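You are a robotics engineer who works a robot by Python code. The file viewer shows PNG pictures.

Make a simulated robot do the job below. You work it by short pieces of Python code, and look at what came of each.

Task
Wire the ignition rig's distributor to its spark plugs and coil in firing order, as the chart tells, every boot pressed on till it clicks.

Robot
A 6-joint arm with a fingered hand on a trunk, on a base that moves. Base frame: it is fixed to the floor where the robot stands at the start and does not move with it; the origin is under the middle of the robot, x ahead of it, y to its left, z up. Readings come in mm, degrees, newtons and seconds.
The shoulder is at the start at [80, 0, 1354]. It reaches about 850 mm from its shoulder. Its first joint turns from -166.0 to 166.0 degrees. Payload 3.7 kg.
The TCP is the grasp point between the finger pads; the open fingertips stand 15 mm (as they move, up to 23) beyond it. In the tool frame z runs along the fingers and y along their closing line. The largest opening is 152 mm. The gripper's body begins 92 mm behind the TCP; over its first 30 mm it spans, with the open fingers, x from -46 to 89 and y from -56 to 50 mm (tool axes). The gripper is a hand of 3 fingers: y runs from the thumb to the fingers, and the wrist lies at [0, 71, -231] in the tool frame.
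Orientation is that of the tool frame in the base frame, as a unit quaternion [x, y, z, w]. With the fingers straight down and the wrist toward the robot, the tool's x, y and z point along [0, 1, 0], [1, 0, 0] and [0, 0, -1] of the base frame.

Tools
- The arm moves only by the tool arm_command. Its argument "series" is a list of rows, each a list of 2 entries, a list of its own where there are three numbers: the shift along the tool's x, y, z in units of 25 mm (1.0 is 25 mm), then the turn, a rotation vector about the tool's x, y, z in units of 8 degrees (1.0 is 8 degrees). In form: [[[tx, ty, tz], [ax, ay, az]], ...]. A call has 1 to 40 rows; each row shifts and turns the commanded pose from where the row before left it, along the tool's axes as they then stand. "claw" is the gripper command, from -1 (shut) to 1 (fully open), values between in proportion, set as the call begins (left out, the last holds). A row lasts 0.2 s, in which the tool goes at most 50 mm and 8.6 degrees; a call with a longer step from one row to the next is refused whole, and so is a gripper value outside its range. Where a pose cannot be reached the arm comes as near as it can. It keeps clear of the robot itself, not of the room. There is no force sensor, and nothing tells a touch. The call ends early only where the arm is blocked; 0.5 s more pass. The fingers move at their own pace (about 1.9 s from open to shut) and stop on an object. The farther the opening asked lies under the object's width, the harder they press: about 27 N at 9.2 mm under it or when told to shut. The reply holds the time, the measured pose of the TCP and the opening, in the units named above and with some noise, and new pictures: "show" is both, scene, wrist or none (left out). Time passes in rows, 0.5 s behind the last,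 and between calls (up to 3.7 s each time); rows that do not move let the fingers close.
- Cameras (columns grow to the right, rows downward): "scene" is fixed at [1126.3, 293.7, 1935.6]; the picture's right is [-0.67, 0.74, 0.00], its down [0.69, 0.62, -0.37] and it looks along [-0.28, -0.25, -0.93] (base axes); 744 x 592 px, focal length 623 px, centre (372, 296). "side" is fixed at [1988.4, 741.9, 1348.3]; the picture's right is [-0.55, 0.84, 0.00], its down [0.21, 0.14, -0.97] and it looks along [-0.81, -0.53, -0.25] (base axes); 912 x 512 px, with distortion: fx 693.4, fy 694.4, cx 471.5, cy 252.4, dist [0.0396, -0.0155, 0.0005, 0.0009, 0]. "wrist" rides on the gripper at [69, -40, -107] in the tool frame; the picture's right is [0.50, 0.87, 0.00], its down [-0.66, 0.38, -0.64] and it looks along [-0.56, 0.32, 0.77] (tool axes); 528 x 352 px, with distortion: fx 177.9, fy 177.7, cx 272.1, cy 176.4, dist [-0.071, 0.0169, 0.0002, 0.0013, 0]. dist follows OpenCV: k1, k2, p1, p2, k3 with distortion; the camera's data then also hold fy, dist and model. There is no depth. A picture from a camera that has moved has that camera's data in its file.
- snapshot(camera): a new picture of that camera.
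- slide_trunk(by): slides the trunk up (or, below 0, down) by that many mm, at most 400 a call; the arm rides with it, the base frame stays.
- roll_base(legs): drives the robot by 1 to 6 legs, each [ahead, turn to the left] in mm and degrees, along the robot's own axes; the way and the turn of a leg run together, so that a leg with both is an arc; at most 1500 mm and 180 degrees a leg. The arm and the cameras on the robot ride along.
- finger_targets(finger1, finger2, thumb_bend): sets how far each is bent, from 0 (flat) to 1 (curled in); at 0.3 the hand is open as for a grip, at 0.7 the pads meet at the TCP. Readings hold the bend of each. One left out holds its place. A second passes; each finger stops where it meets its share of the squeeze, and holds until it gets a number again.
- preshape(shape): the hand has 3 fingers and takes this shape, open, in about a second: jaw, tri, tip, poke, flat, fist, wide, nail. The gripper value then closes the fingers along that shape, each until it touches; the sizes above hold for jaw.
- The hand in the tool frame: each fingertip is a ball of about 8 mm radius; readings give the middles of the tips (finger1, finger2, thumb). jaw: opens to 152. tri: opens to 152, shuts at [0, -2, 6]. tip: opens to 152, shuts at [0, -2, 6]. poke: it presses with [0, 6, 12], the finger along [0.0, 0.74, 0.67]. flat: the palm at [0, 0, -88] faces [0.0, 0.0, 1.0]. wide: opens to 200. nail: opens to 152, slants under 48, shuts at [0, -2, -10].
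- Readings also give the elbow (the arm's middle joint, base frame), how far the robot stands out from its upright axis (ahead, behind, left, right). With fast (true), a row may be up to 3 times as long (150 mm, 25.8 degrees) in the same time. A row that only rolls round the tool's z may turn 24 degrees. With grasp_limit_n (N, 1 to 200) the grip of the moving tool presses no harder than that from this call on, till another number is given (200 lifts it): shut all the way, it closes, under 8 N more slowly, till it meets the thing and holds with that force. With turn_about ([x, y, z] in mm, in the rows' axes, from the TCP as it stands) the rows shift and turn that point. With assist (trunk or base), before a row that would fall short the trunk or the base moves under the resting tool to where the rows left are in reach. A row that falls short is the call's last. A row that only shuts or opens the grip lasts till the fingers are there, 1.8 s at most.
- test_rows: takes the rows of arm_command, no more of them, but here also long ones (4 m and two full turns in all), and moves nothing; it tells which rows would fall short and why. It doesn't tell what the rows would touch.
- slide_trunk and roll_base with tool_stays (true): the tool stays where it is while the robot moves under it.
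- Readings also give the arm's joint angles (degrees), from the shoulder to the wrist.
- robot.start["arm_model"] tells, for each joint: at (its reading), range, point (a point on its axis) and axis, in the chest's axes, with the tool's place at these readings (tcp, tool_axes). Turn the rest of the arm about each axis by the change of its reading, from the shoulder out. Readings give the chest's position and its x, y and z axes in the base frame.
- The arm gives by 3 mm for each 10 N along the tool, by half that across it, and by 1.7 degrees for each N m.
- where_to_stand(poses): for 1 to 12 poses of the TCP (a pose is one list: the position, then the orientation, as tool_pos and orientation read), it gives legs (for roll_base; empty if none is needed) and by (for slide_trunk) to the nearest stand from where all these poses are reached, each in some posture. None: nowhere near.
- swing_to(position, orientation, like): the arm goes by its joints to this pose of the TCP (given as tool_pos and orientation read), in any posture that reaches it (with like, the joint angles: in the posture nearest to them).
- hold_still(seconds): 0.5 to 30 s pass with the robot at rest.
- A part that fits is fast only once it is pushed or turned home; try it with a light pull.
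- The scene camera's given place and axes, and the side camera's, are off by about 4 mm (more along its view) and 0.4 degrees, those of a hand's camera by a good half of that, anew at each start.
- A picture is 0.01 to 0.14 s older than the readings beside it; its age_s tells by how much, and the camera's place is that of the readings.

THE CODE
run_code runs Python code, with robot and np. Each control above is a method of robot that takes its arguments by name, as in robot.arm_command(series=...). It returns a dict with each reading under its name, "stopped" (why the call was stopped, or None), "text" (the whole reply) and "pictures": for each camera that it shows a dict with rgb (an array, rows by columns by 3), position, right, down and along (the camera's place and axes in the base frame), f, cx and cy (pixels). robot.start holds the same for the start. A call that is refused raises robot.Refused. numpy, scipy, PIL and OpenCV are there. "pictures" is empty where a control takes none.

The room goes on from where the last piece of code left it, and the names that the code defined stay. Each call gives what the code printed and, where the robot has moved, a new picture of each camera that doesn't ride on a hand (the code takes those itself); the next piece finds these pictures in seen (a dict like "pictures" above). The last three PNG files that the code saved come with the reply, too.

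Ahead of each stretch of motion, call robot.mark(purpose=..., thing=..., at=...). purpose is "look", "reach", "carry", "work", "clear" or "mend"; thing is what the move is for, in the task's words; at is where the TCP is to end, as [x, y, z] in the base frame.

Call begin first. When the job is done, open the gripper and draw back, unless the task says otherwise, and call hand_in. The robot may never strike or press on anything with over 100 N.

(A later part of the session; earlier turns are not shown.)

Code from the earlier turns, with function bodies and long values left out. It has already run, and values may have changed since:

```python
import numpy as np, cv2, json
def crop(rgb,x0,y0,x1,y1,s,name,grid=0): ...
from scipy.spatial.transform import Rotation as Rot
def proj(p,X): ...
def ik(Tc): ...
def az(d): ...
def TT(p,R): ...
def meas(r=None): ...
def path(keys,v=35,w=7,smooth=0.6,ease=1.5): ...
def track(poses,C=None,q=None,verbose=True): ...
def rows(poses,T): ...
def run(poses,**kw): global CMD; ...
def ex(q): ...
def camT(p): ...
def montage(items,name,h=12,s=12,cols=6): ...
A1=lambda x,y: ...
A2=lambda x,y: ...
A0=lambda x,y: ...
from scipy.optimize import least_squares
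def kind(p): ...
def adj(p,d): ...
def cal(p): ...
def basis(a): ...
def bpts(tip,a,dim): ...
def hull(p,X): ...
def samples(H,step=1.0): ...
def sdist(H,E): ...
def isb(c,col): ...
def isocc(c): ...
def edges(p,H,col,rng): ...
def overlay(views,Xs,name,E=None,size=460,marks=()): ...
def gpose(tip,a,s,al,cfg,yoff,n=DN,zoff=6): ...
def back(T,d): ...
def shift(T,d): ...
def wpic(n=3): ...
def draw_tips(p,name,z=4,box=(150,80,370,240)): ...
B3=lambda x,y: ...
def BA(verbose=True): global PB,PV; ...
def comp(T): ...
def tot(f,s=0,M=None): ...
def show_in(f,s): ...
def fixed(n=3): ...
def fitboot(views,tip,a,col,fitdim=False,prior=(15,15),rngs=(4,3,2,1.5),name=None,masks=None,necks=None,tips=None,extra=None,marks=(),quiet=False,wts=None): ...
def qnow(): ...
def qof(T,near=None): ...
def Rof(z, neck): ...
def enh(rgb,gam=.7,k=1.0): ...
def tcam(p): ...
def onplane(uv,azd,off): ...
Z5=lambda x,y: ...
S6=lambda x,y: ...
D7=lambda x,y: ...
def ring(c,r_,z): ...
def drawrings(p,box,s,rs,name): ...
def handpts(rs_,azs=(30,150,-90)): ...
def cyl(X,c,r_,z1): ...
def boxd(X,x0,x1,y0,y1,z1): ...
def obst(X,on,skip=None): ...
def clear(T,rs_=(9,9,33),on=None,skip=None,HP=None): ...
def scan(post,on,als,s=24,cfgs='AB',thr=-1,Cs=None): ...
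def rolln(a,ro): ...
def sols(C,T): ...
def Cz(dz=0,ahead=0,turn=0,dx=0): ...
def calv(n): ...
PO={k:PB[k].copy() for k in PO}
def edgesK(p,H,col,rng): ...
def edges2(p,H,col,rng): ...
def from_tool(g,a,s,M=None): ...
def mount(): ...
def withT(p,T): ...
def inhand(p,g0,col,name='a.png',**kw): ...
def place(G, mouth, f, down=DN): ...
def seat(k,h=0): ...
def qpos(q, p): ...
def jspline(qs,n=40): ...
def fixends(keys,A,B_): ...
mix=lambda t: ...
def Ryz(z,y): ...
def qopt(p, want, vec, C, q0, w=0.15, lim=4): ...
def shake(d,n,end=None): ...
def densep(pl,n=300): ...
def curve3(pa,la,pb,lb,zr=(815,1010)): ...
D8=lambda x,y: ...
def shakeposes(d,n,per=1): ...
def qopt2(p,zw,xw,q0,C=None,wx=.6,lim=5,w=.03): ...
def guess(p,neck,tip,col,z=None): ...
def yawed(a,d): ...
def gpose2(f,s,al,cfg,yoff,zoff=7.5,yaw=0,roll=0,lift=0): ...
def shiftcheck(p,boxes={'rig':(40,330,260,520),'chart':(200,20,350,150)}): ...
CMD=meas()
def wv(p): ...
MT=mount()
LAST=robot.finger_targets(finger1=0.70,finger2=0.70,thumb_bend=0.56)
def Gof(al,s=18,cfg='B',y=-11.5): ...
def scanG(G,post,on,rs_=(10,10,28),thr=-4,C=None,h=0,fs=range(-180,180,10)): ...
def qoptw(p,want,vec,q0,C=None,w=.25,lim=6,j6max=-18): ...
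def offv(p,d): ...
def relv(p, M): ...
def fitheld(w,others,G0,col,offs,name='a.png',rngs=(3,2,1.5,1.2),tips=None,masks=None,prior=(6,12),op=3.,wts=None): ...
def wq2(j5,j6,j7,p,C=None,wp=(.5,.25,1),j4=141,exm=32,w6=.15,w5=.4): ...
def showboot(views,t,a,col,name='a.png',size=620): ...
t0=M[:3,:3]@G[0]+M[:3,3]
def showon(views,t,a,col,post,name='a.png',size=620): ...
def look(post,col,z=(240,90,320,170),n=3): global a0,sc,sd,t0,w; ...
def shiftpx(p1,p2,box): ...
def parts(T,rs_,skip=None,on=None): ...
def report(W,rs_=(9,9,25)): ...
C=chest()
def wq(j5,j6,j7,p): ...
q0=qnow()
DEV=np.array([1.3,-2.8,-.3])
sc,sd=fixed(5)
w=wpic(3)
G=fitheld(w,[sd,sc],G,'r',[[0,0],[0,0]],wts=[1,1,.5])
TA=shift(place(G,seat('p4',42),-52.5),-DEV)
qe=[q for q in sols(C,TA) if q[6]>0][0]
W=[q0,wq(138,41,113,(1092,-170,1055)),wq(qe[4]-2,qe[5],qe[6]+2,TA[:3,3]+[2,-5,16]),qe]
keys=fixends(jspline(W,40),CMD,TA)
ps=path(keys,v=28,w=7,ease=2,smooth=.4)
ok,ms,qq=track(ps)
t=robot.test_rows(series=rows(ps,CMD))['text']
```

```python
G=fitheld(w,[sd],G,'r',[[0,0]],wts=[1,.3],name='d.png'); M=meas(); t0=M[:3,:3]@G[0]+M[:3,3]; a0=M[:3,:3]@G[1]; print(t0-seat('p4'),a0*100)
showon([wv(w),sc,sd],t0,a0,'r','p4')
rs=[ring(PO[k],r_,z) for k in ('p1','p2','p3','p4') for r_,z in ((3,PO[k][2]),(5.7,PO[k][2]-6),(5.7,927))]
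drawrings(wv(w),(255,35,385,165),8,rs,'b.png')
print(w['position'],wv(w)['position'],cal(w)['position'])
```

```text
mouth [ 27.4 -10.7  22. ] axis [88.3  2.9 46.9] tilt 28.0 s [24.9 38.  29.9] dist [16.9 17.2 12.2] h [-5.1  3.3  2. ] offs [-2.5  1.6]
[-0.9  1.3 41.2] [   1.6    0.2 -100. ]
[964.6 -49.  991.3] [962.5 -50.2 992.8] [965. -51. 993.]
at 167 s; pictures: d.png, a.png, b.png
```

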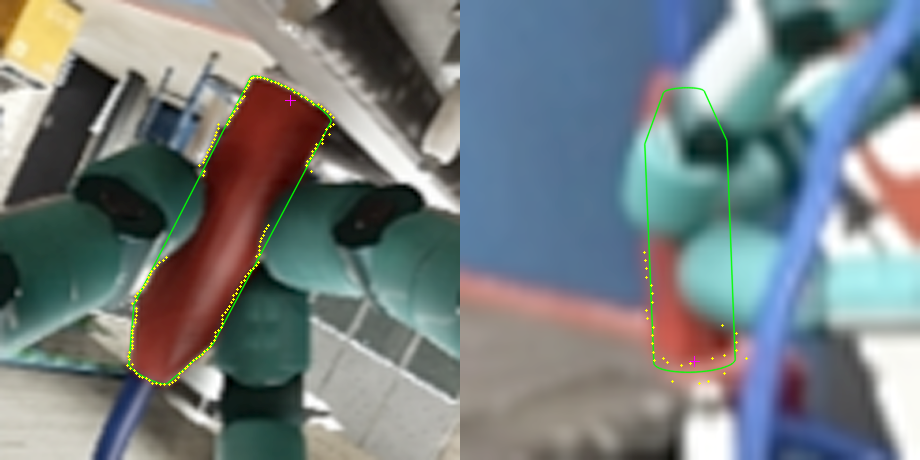

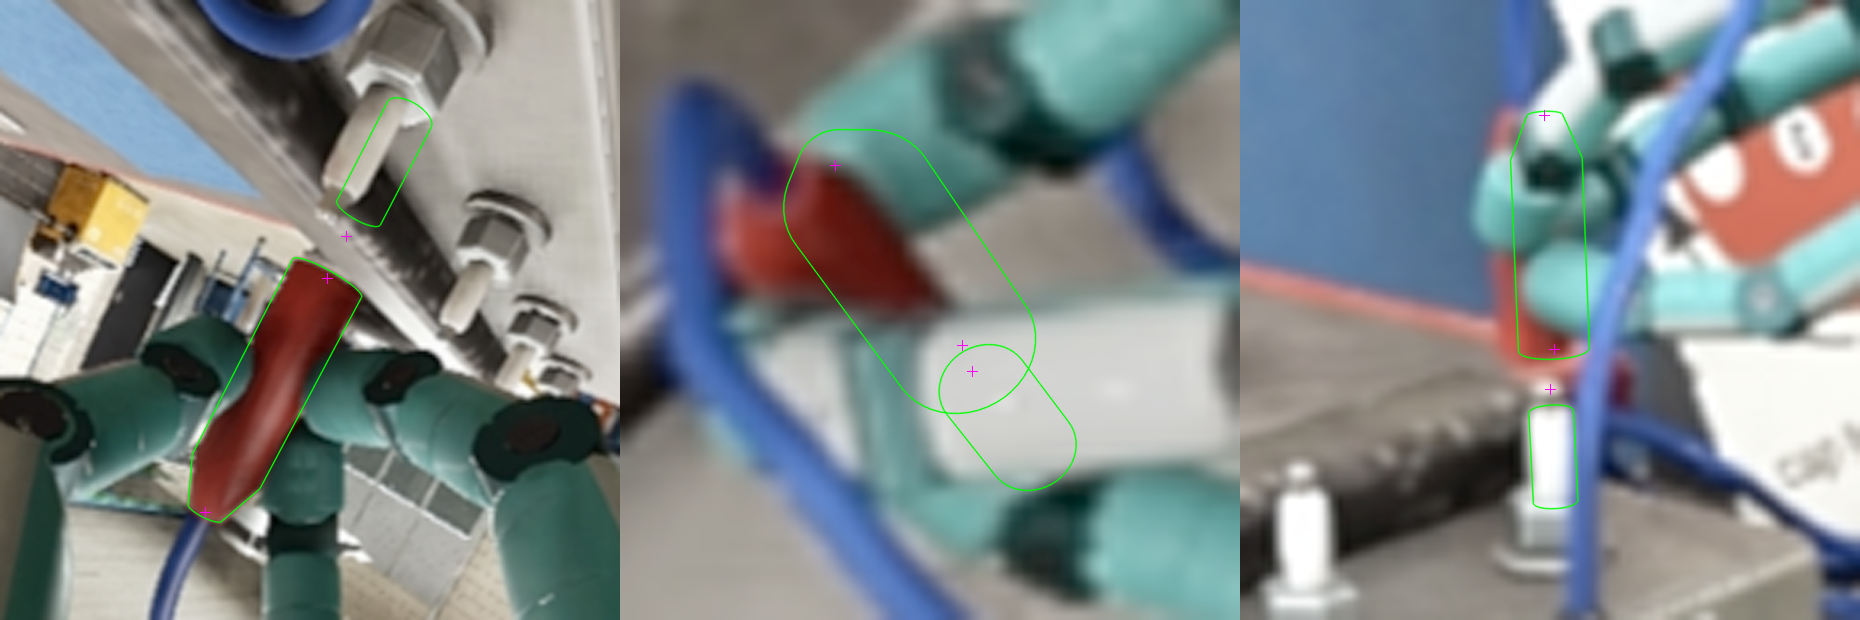

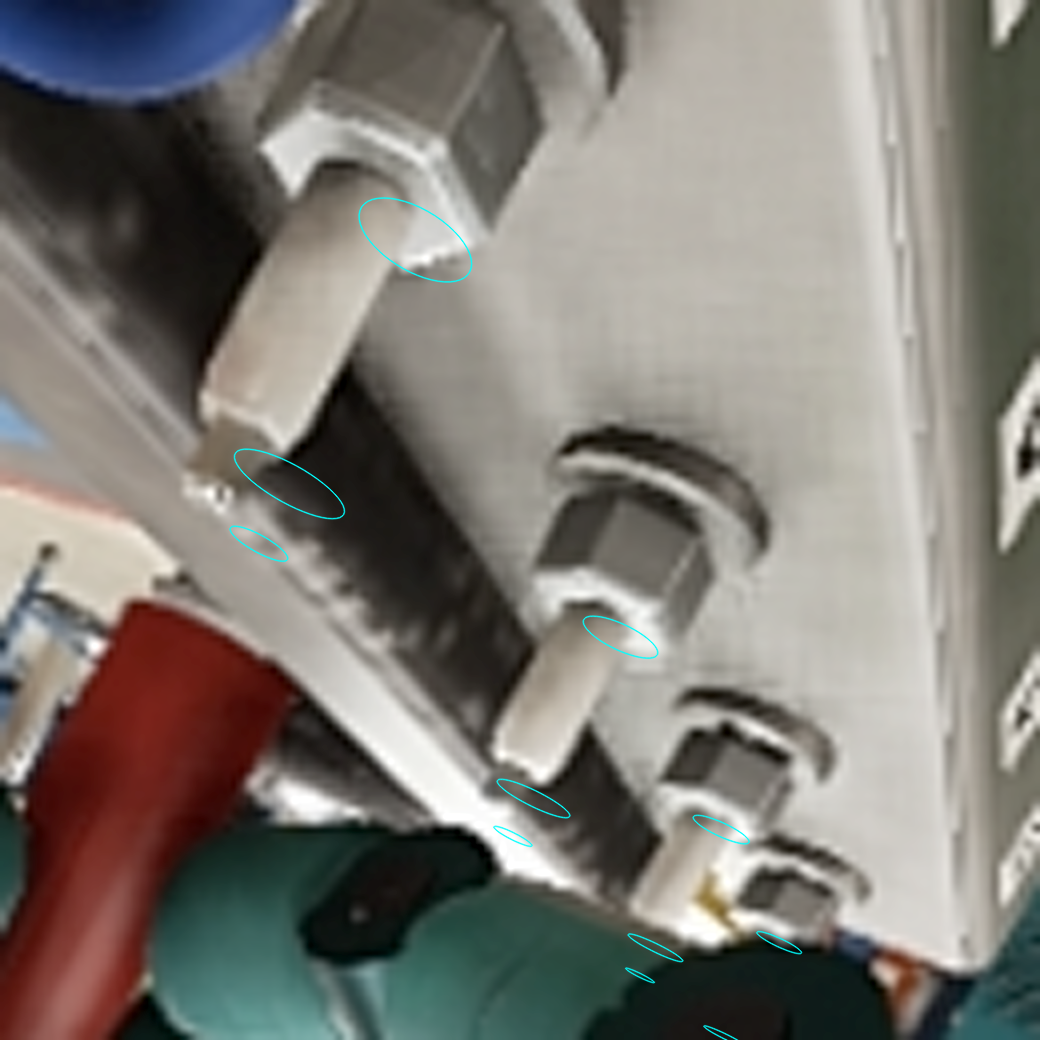

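```python
def solveoff(wobs,fobs,rot=.6,tp=8):
    M=w['tool']
    def TM(x): return TT(M[:3,3]+x[:3],Rot.from_rotvec(np.radians(x[3:6])).as_matrix()@M[:3,:3])
    def f(x,pr=True):
        T=TM(x); v=withT(w,T@MT); o=[(proj(v,np.array(X,float))-uv)/.5 for X,uv in wobs]
        o+=[(proj(p,T[:3,:3]@np.array(X)+T[:3,3])-uv)/s for p,X,uv,s in fobs]
        return np.concatenate(o+([x[:3]/tp,x[3:]/rot] if pr else []))
    x=least_squares(f,np.zeros(6),loss='soft_l1',f_scale=2).x; print('offset',x,'res',f(x,False)); return TM(x)
def at(k,z): return np.array([PO[k][0],PO[k][1],z])
print(proj(sd,at('p4',940)),proj(sd,at('p3',940)),proj(sd,PO['p4']))
neck=G[0]-G[1]*62
TR=solveoff([(PO['p4'],(281.2,96.0)),(at('p4',927),(298.3,59.5)),(PO['p3'],(317.7,134.5)),(at('p3',927),(328.7,112.))],
            [(sd,G[0],(347.2,282.3),.7),(sd,neck,(345.0,249),1.),(sc,neck,(188.5,311.2),.8)])
tt=TR[:3,:3]@G[0]+TR[:3,3]; aa=TR[:3,:3]@G[1]; print('true mouth - seat',tt-seat('p4'),aa*100)
showon([withT(w,TR@MT),sc,sd],tt,aa,'r','p4')
```

```text
[349.8 295.9] [316. 308.] [349.4 287.1]
offset [ 6.6 -0.1  1.1  2.5  0.1 -0.8] res [-0.6  1.9  2.3 -3.6 -2.7  4.5  0.6 -2.1  1.3  0.   0.7  0.9  1.1 -0. ]
true mouth - seat [ 5.6  2.7 41.7] [  1.6   4.5 -99.9]
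at 167 s; pictures: a.png
```

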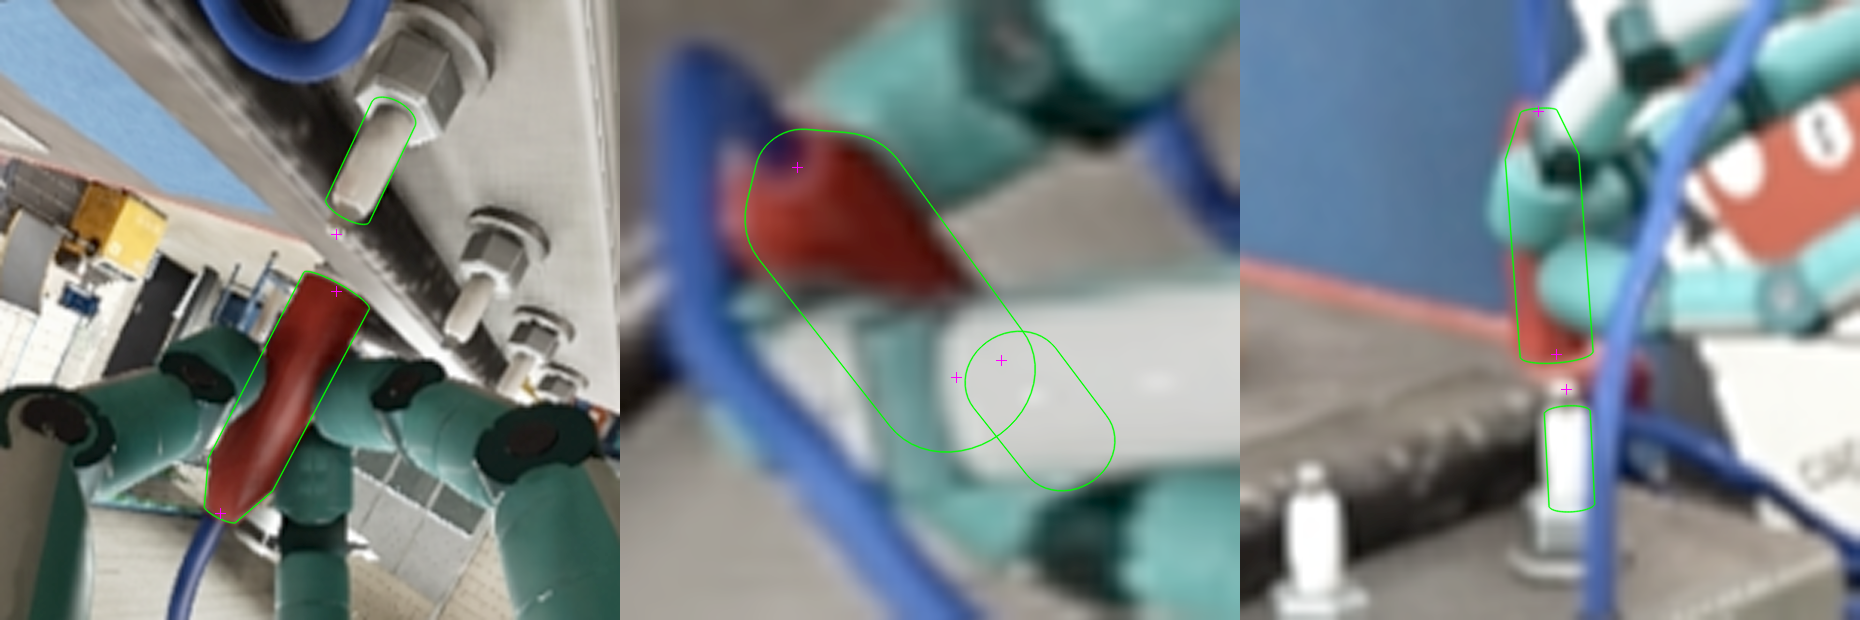

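```python
OFF=TR[:3,3]-meas()[:3,3]
r=run([shift(CMD,[-3.5,-1.4,-2]),shift(CMD,[-5.7,-2.3,-7]),shift(CMD,[-5.7,-2.3,-12])])
sc,sd=fixed(4); w=wpic(3); w_prev=w
crop(w['rgb'],250,60,330,140,12,'a.png',10); crop(sd['rgb'],330,265,370,315,20,'b.png',5)
G=inhand(w,G,'r',name='c.png')
```

```text
t 168.4 pos [1066.2, -127.3, 992.3] dev [ 1.1 -3.3  0.6] ang [-0.1 -0.2 -0.1] q [-14.4, 10.9, 0.0, 102.3, 153.1, 47.8, 97.2] stopped None
mouth in tool [ 26.8 -10.6  23.1] axis [86.8  3.2 49.6] tilt 29.7 tips s [25.1 37.9 29.9] dist [17.  17.1 12.3] h [-5.6  3.2  1.6]
at 169 s; pictures: scene, side, a.png, b.png, c.png
```

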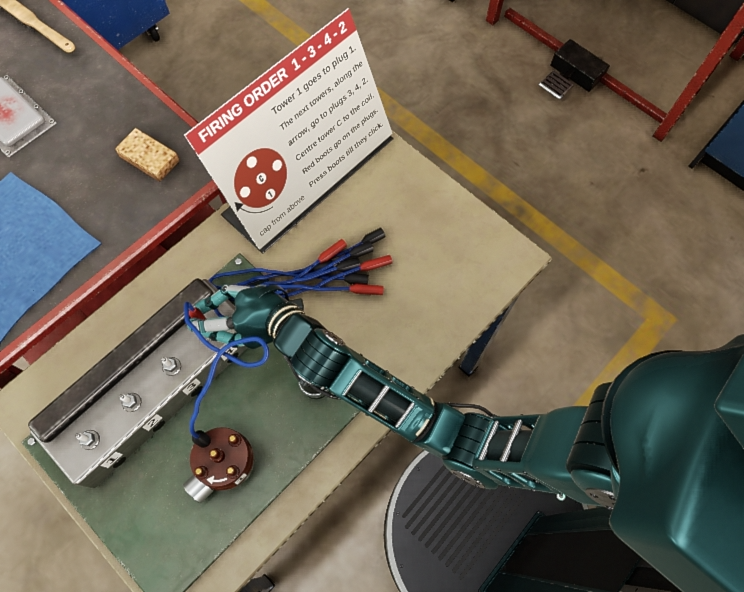

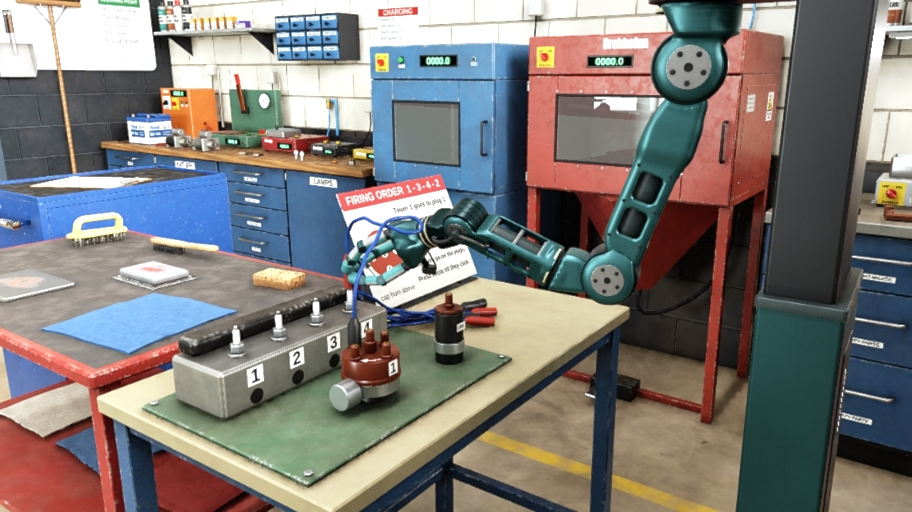

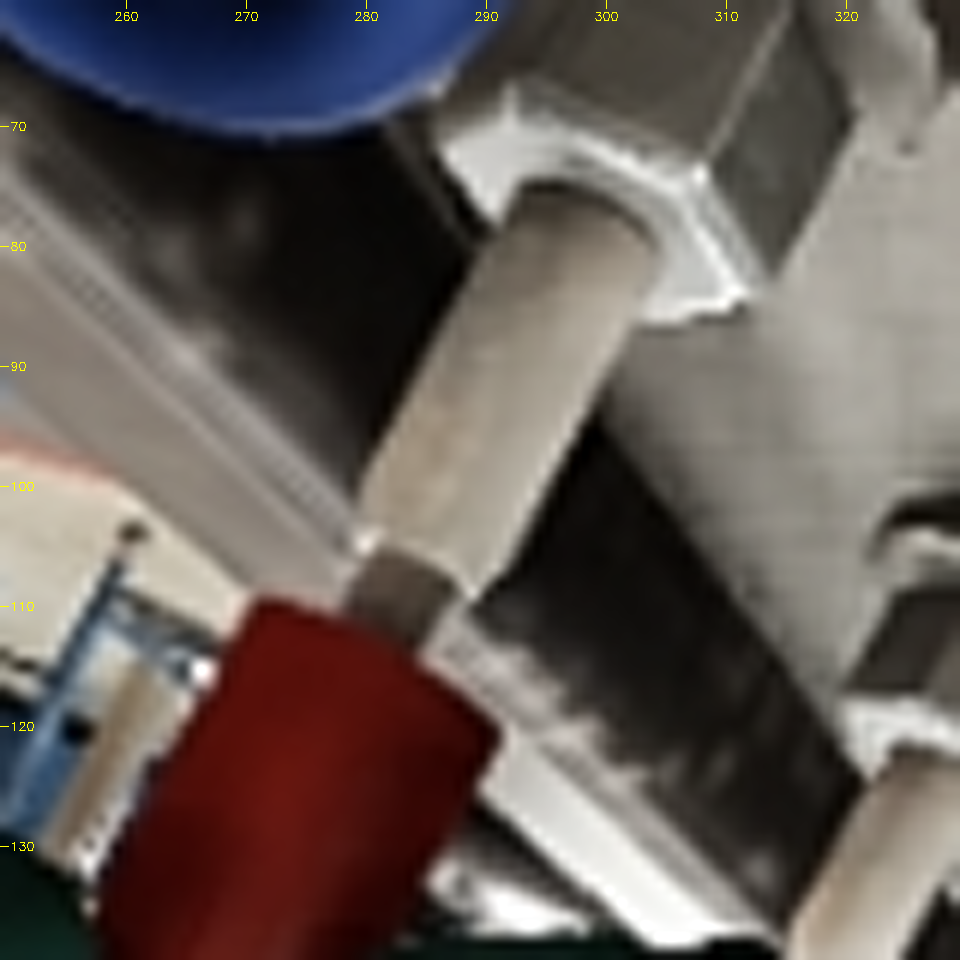

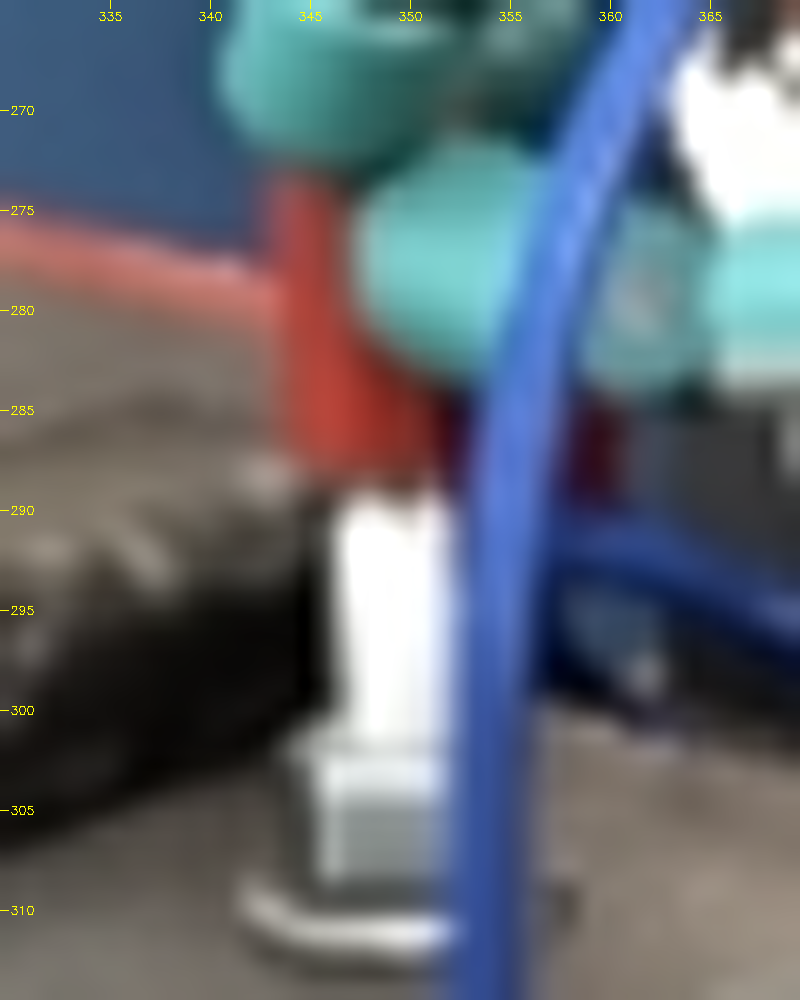

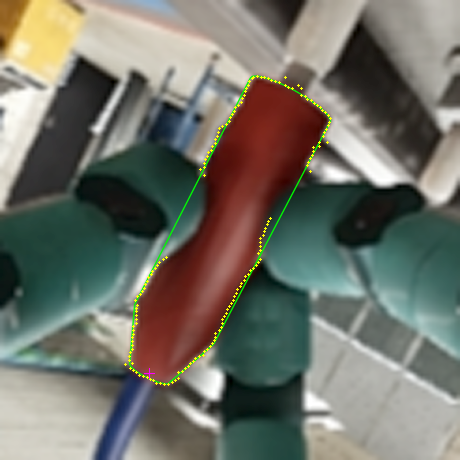

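```python
def look2(name='a.png',dz=0):
    global sc,sd,w
    sc,sd=fixed(3); w=wpic(3); M=meas(); t=M[:3,:3]@G[0]+M[:3,3]; print('mouth',t,'tips',LAST['fingertips'])
    c=proj(wv(w),t).astype(int); crop(w['rgb'],max(0,c[0]-50),max(0,c[1]-40),c[0]+40,c[1]+80,8,'a.png',10)
    c=proj(sd,t).astype(int); crop(sd['rgb'],c[0]-25,c[1]-40,c[0]+25,c[1]+20,16,'b.png',10)
robot.mark(purpose="work",thing="press the red boot onto plug 4",at=shift(CMD,[0,0,-29])[:3,3].round().tolist())
d=az(134)*1.3
r=run([shift(CMD,d+[0,0,-2]),shift(CMD,d+[0,0,-7]),shift(CMD,d+[0,0,-13]),shift(CMD,d+[0,0,-18])]); look2()
```

```text
t 169.6 pos [1064.5, -126.0, 976.5] dev [ 0.3 -2.9  2.8] ang [-0.5 -0.3 -0.4] q [-14.3, 10.0, 0.0, 99.6, 151.5, 44.5, 99.4] stopped None
mouth [1060.7 -139.4  942.3] tips [[6.7, 4.5, 6.3], [-8.3, 5.0, 7.1], [0.5, -23.7, 9.7]]
at 170 s; pictures: scene, side, a.png, b.png
```

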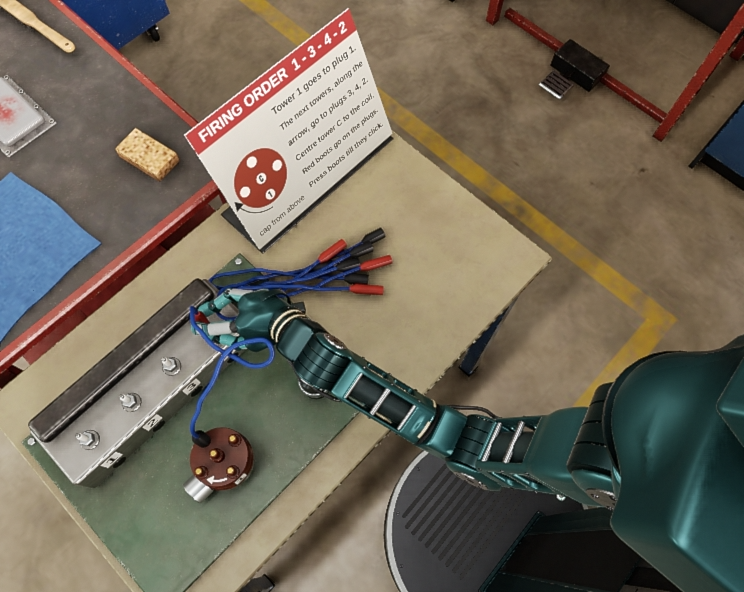

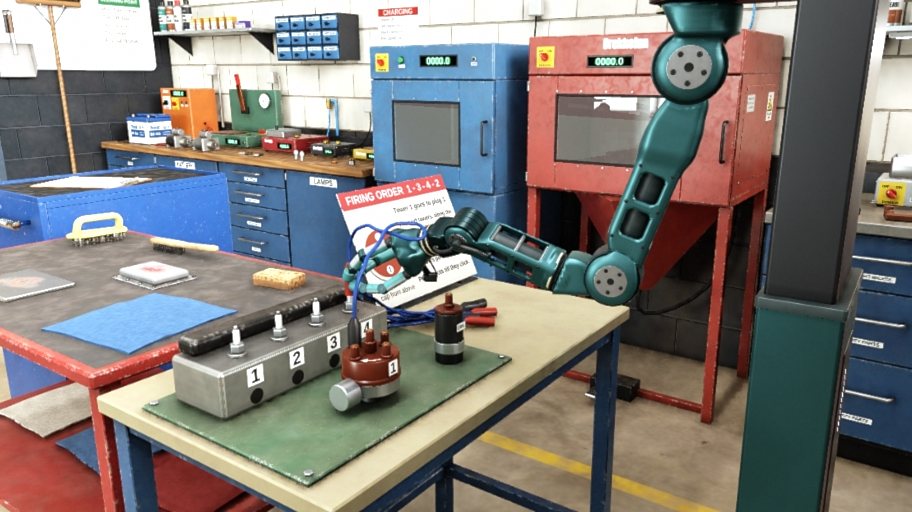

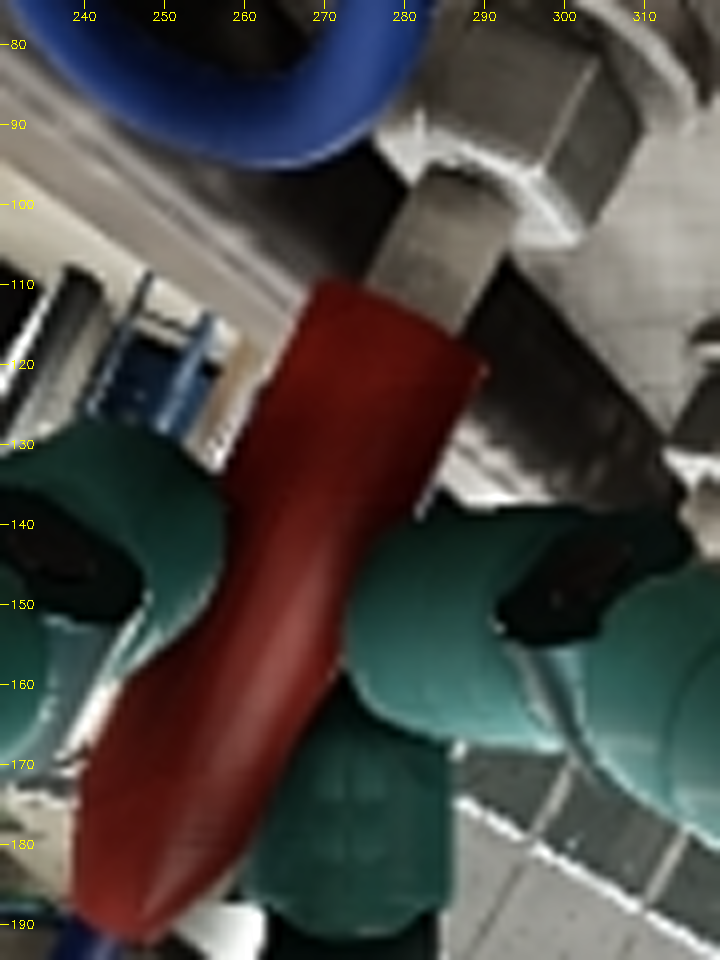

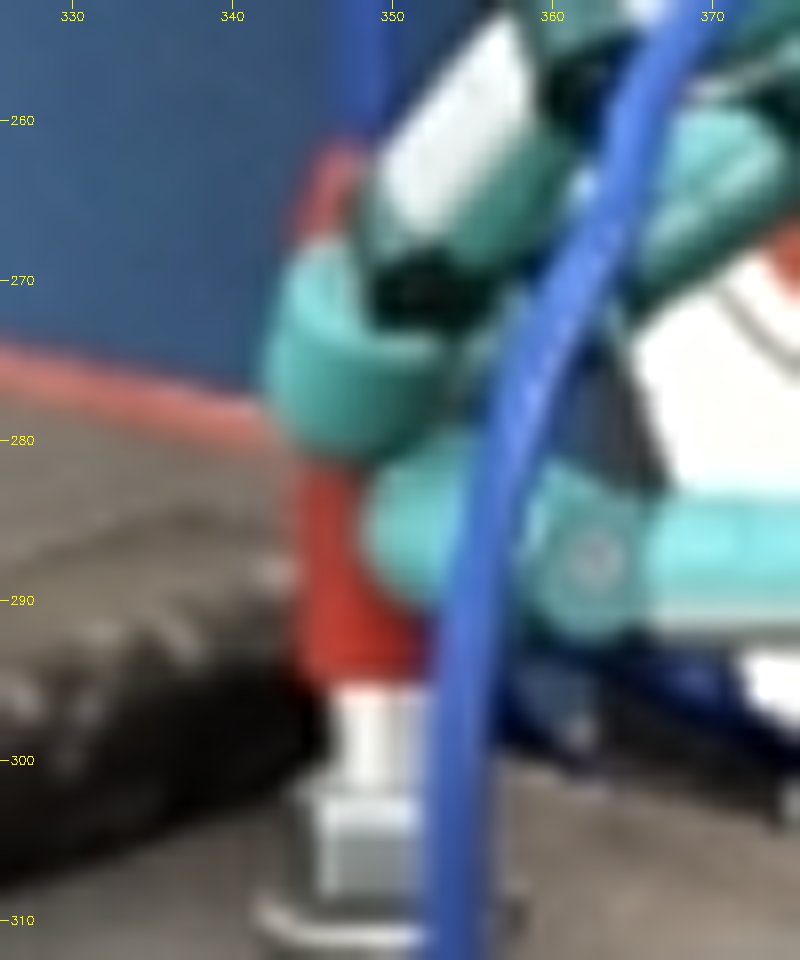

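```python
w_prev=w
r=run([shift(CMD,[0,0,-4]),shift(CMD,[0,0,-8]),shift(CMD,[0,0,-11]),shift(CMD,[0,0,-13])]); look2()
print('boot',shiftpx(w_prev,w,(236,172,262,194)))
```

```text
t 171.0 pos [1066.9, -125.3, 968.3] dev [ 2.7 -2.2  7.6] ang [-1.  -0.4 -0.2] q [-14.3, 9.8, 0.0, 97.8, 150.2, 42.3, 101.2] stopped None
mouth [1063.2 -139.   934.2] tips [[7.4, 4.1, 5.5], [-8.3, 5.0, 7.1], [0.5, -23.7, 9.7]]
boot ([0.32, -0.8], 0.93)
at 171 s; pictures: scene, side, a.png, b.png
```

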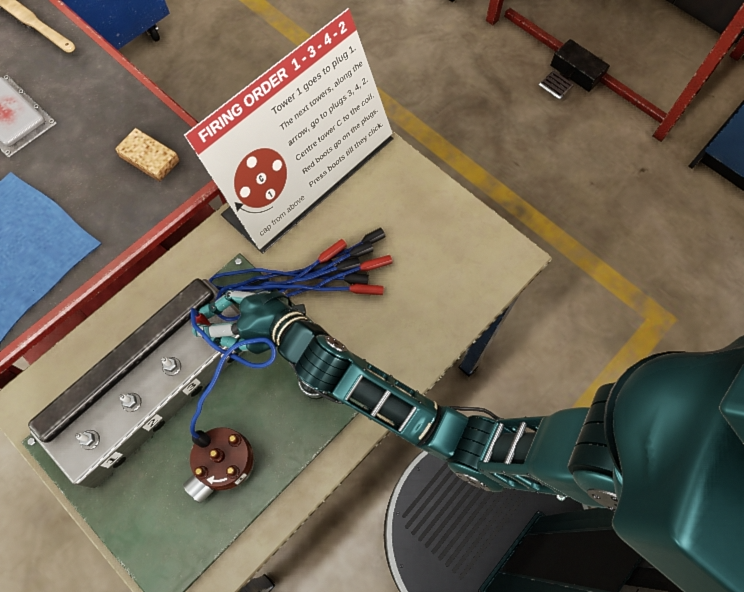

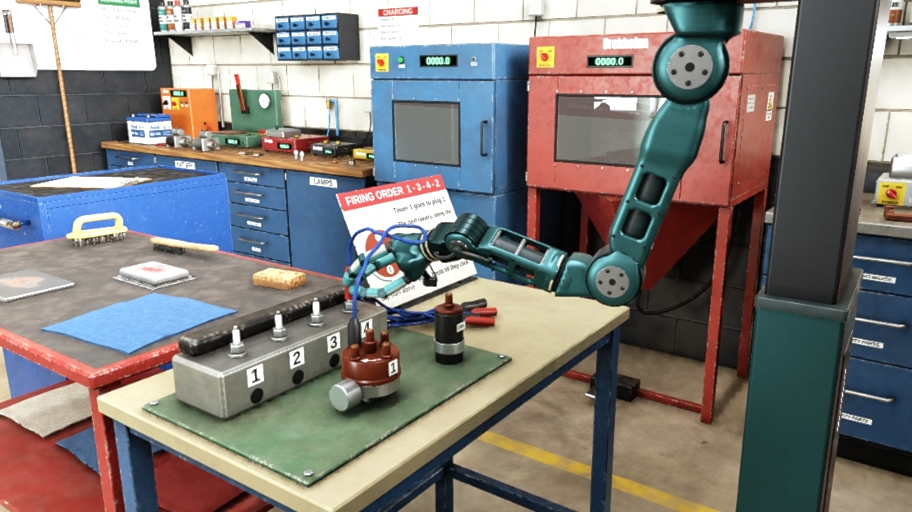

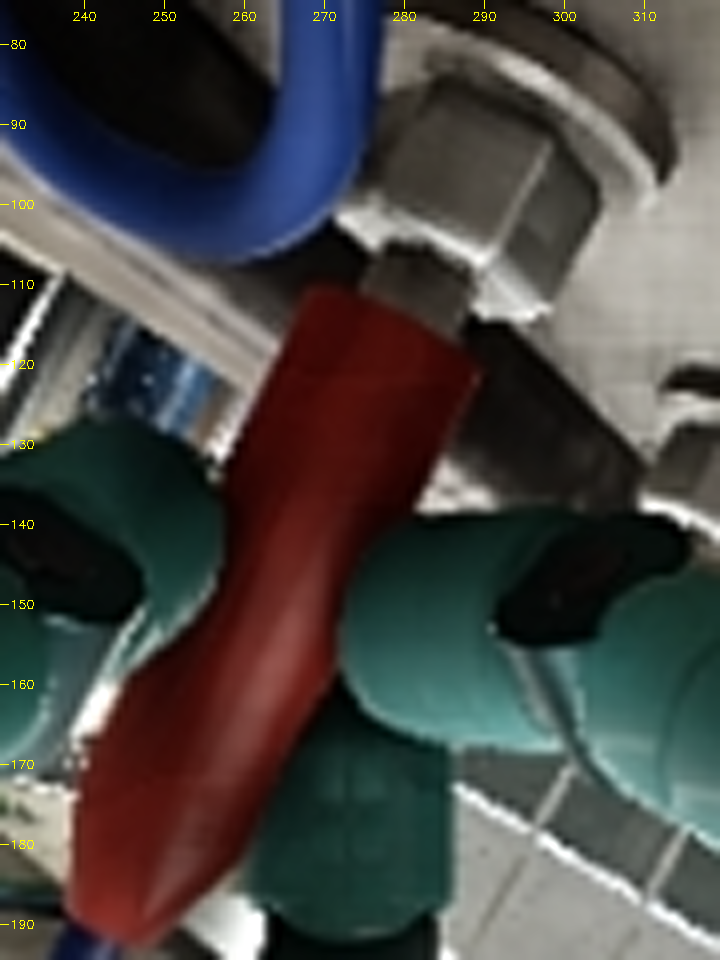

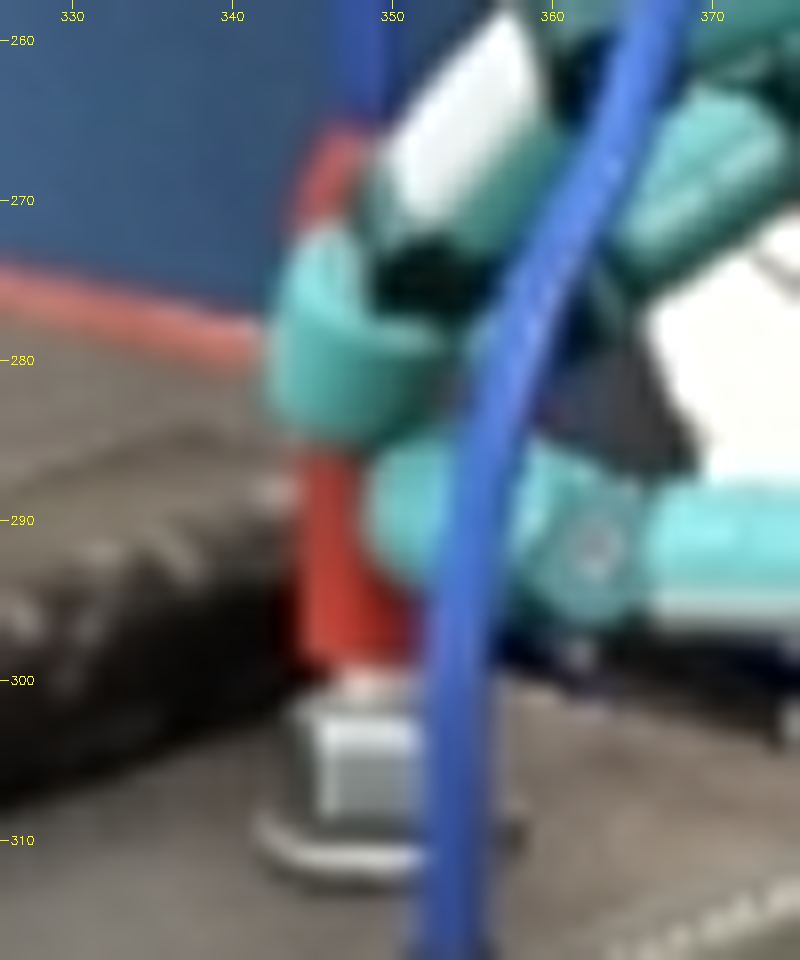

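```python
w_prev=w; sd_prev=sd
r=run([shift(CMD,[0,0,-1.5]),shift(CMD,[0,0,-3])]); look2()
print('boot',shiftpx(w_prev,w,(236,172,262,194)),'hex',shiftpx(w_prev,w,(278,80,312,108)))
```

```text
t 171.7 pos [1066.4, -126.4, 967.0] dev [ 2.2 -3.3  9.3] ang [-1.1 -0.4 -0.2] q [-14.4, 9.7, 0.0, 97.4, 149.8, 41.7, 101.7] stopped None
mouth [1062.7 -140.2  932.9] tips [[7.4, 4.1, 5.5], [-8.3, 5.0, 7.1], [0.5, -23.7, 9.7]]
boot ([0.15, -0.31], 0.96) hex ([-0.68, 0.91], 0.97)
at 172 s; pictures: scene, side, a.png, b.png
```

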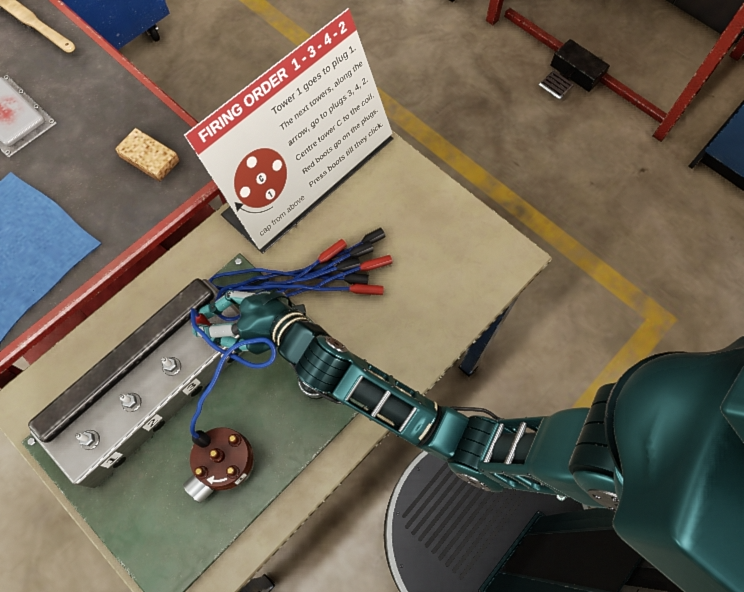

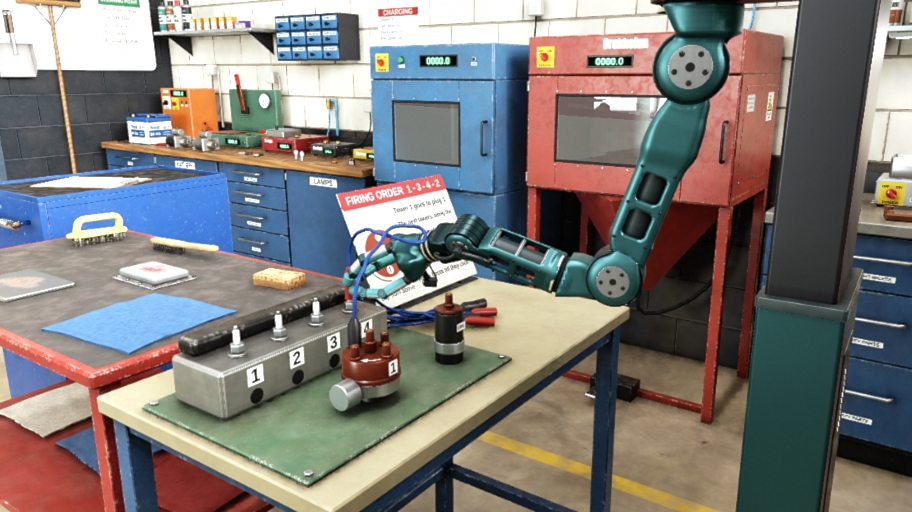

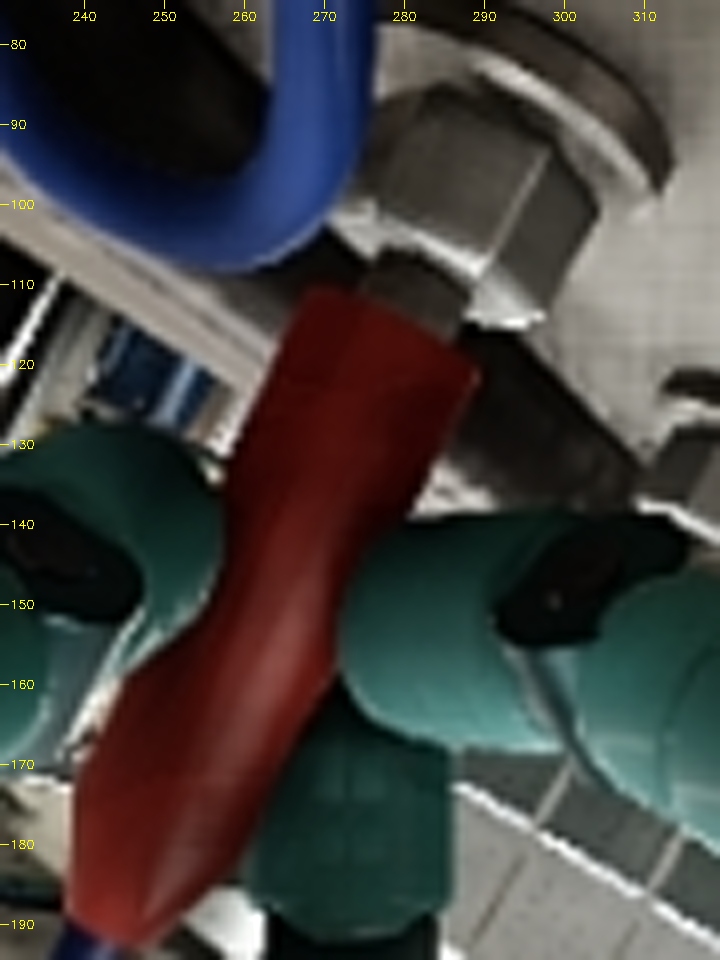

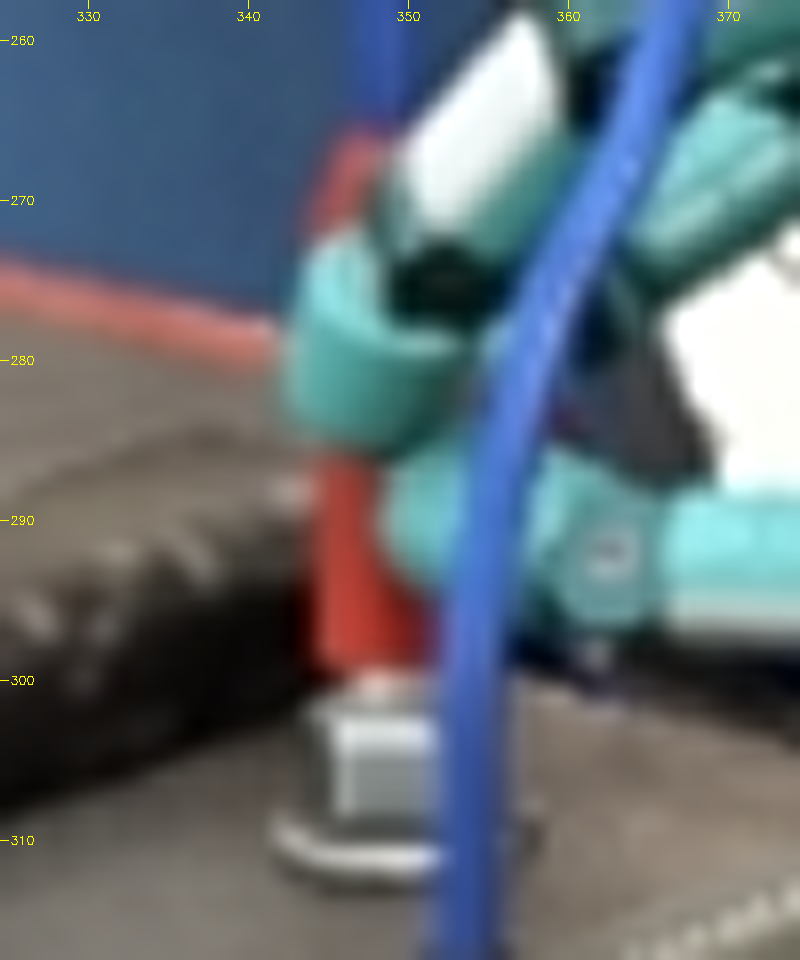

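```python
w_prev=w; sd_prev=sd
r=run([shift(CMD,[.3,0,-1.5]),shift(CMD,[.6,0,-3])]); look2()
print('boot',shiftpx(w_prev,w,(236,172,262,194)),'hex',shiftpx(w_prev,w,(278,80,312,108)))
```

```text
t 172.5 pos [1064.7, -126.2, 962.8] dev [-0.1 -3.1  8.1] ang [-1.1 -0.2 -0.5] q [-14.3, 9.6, 0.0, 97.0, 149.3, 41.2, 102.0] stopped None
mouth [1060.8 -140.   928.8] tips [[9.1, 5.1, 7.9], [-11.2, 6.5, 7.8], [-0.8, -21.8, 9.7]]
boot ([0.46, 1.07], 0.87) hex ([-1.08, 6.07], 0.94)
at 173 s; pictures: scene, side, a.png, b.png
```

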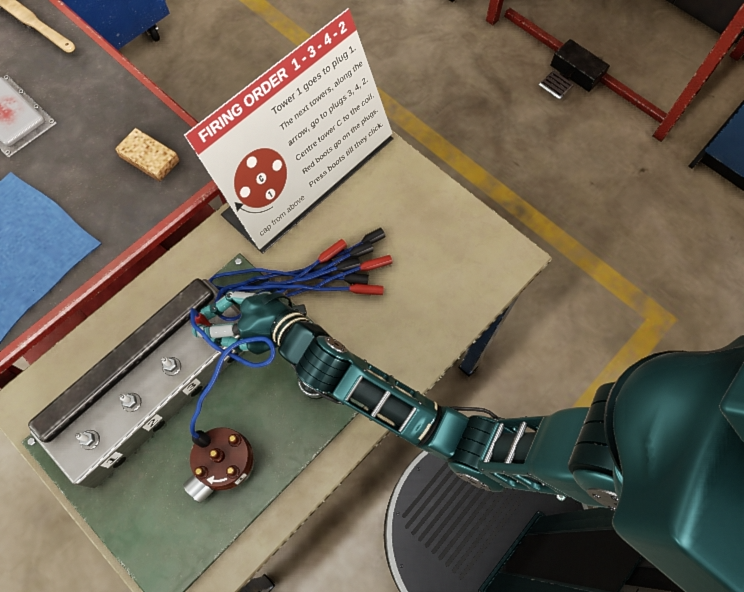

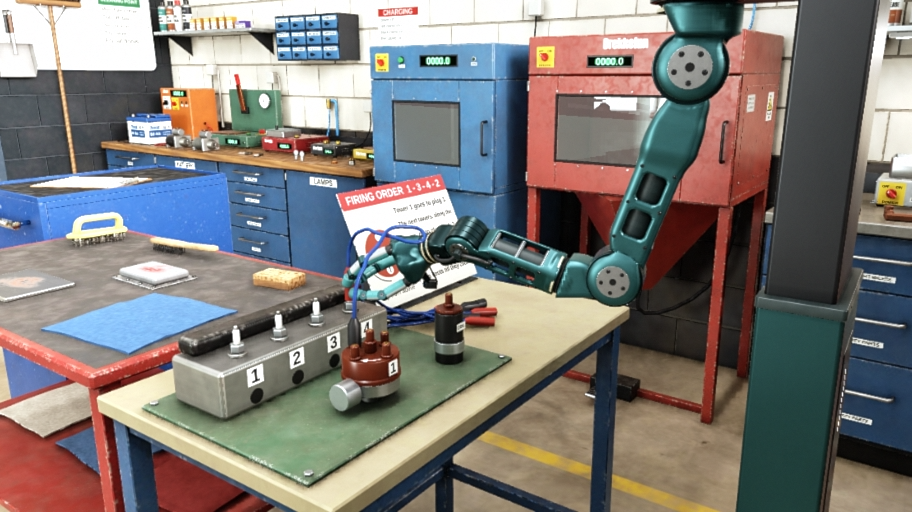

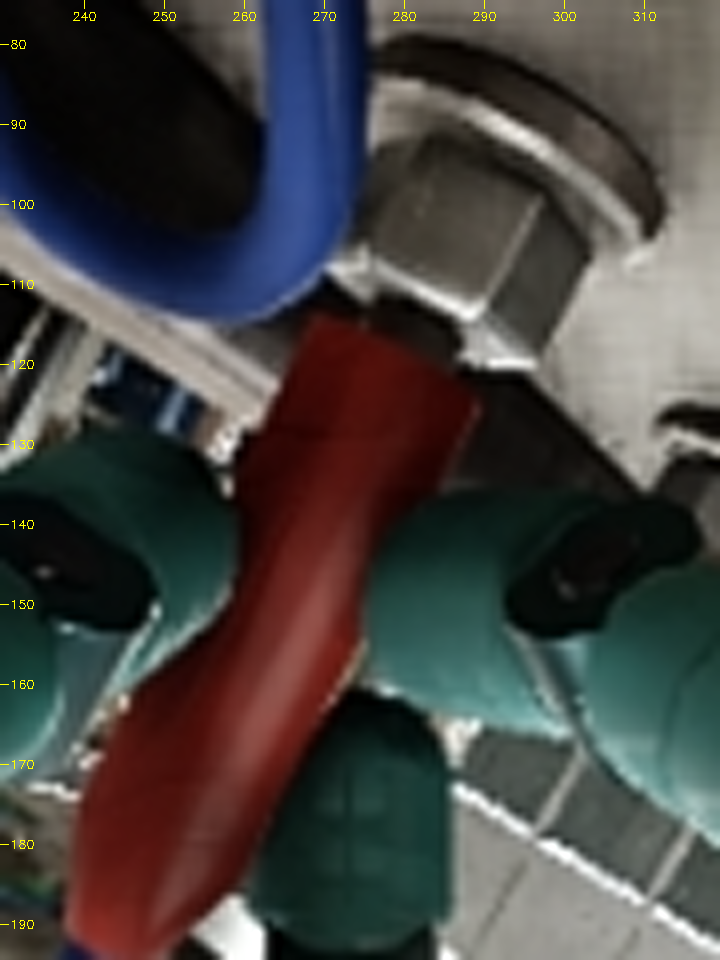

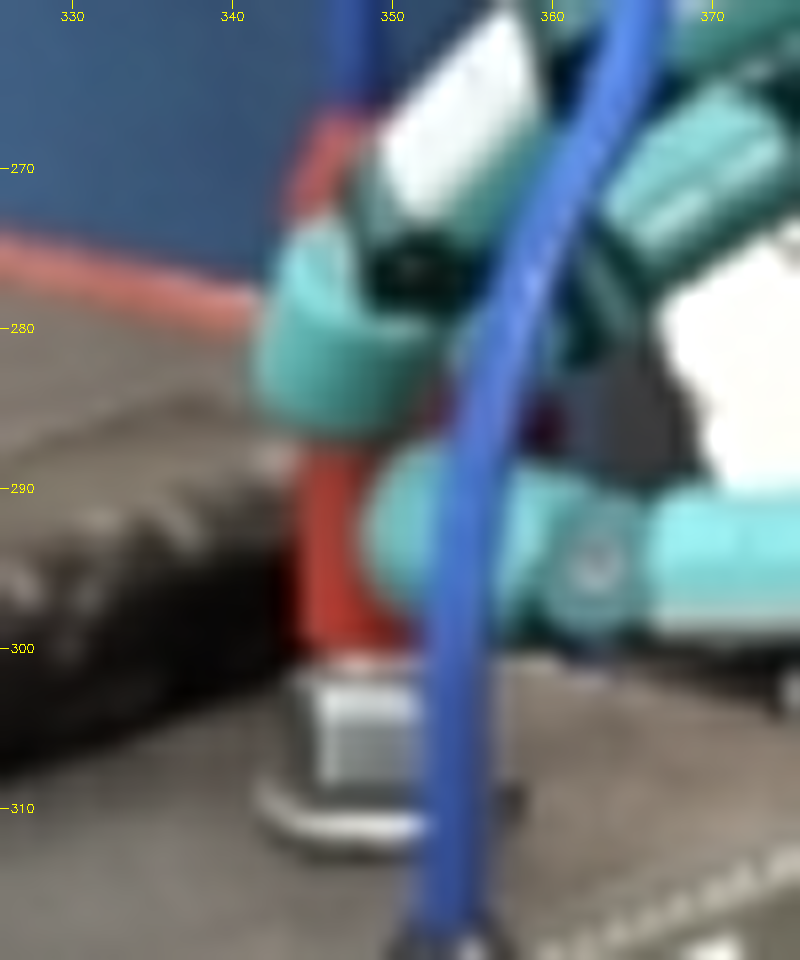

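```python
def mouthpos(p,t,a,col='r'):
    # sub-pixel place of the mouth's rim along the boot's axis in the wrist picture
    v=withT(p,MT); c=proj(v,t); d=proj(v,t+a*3)-c; d/=np.linalg.norm(d); n=np.array([-d[1],d[0]]); im=p['rgb'].astype(np.float32); red=(im[...,0]-im[...,1])/(im.sum(2)+30)
    ss=np.arange(-14,14,.1); o=[]
    for k in np.arange(-7,7.1,1):
        P_=(c+n*k+np.outer(ss,d)).astype(np.float32); y=cv2.remap(red,P_[:,:1],P_[:,1:],cv2.INTER_LINEAR)[:,0]; h=np.median(y[:50])*.5; i=np.argmax(y<h); o.append(ss[i])
    return round(float(np.mean(o)),2),d
print('before',mouthpos(w_prev,*G),mouthpos(w,*G))
w_prev=w; sd_prev=sd
r=run([shift(CMD,[0,0,-1.3]),shift(CMD,[0,0,-2.6])]); look2()
print('mouth',mouthpos(w,*G),'hex',shiftpx(w_prev,w,(278,86,312,112)))
```

```text
before (1.12, array([ 0.5, -0.9])) (-1.79, array([ 0.5, -0.9]))
t 173.8 pos [1064.7, -126.4, 962.2] dev [-0.1 -3.3 10.1] ang [-1.  -0.2 -0.4] q [-14.4, 9.6, 0.0, 96.4, 148.6, 40.8, 102.9] stopped None
mouth [1060.9 -140.1  928.1] tips [[9.4, 5.0, 7.5], [-10.5, 6.5, 6.5], [-0.8, -21.8, 9.7]]
mouth (-2.29, array([ 0.5, -0.9])) hex ([-1.37, 2.96], 0.94)
at 174 s; pictures: scene, side, a.png, b.png
```

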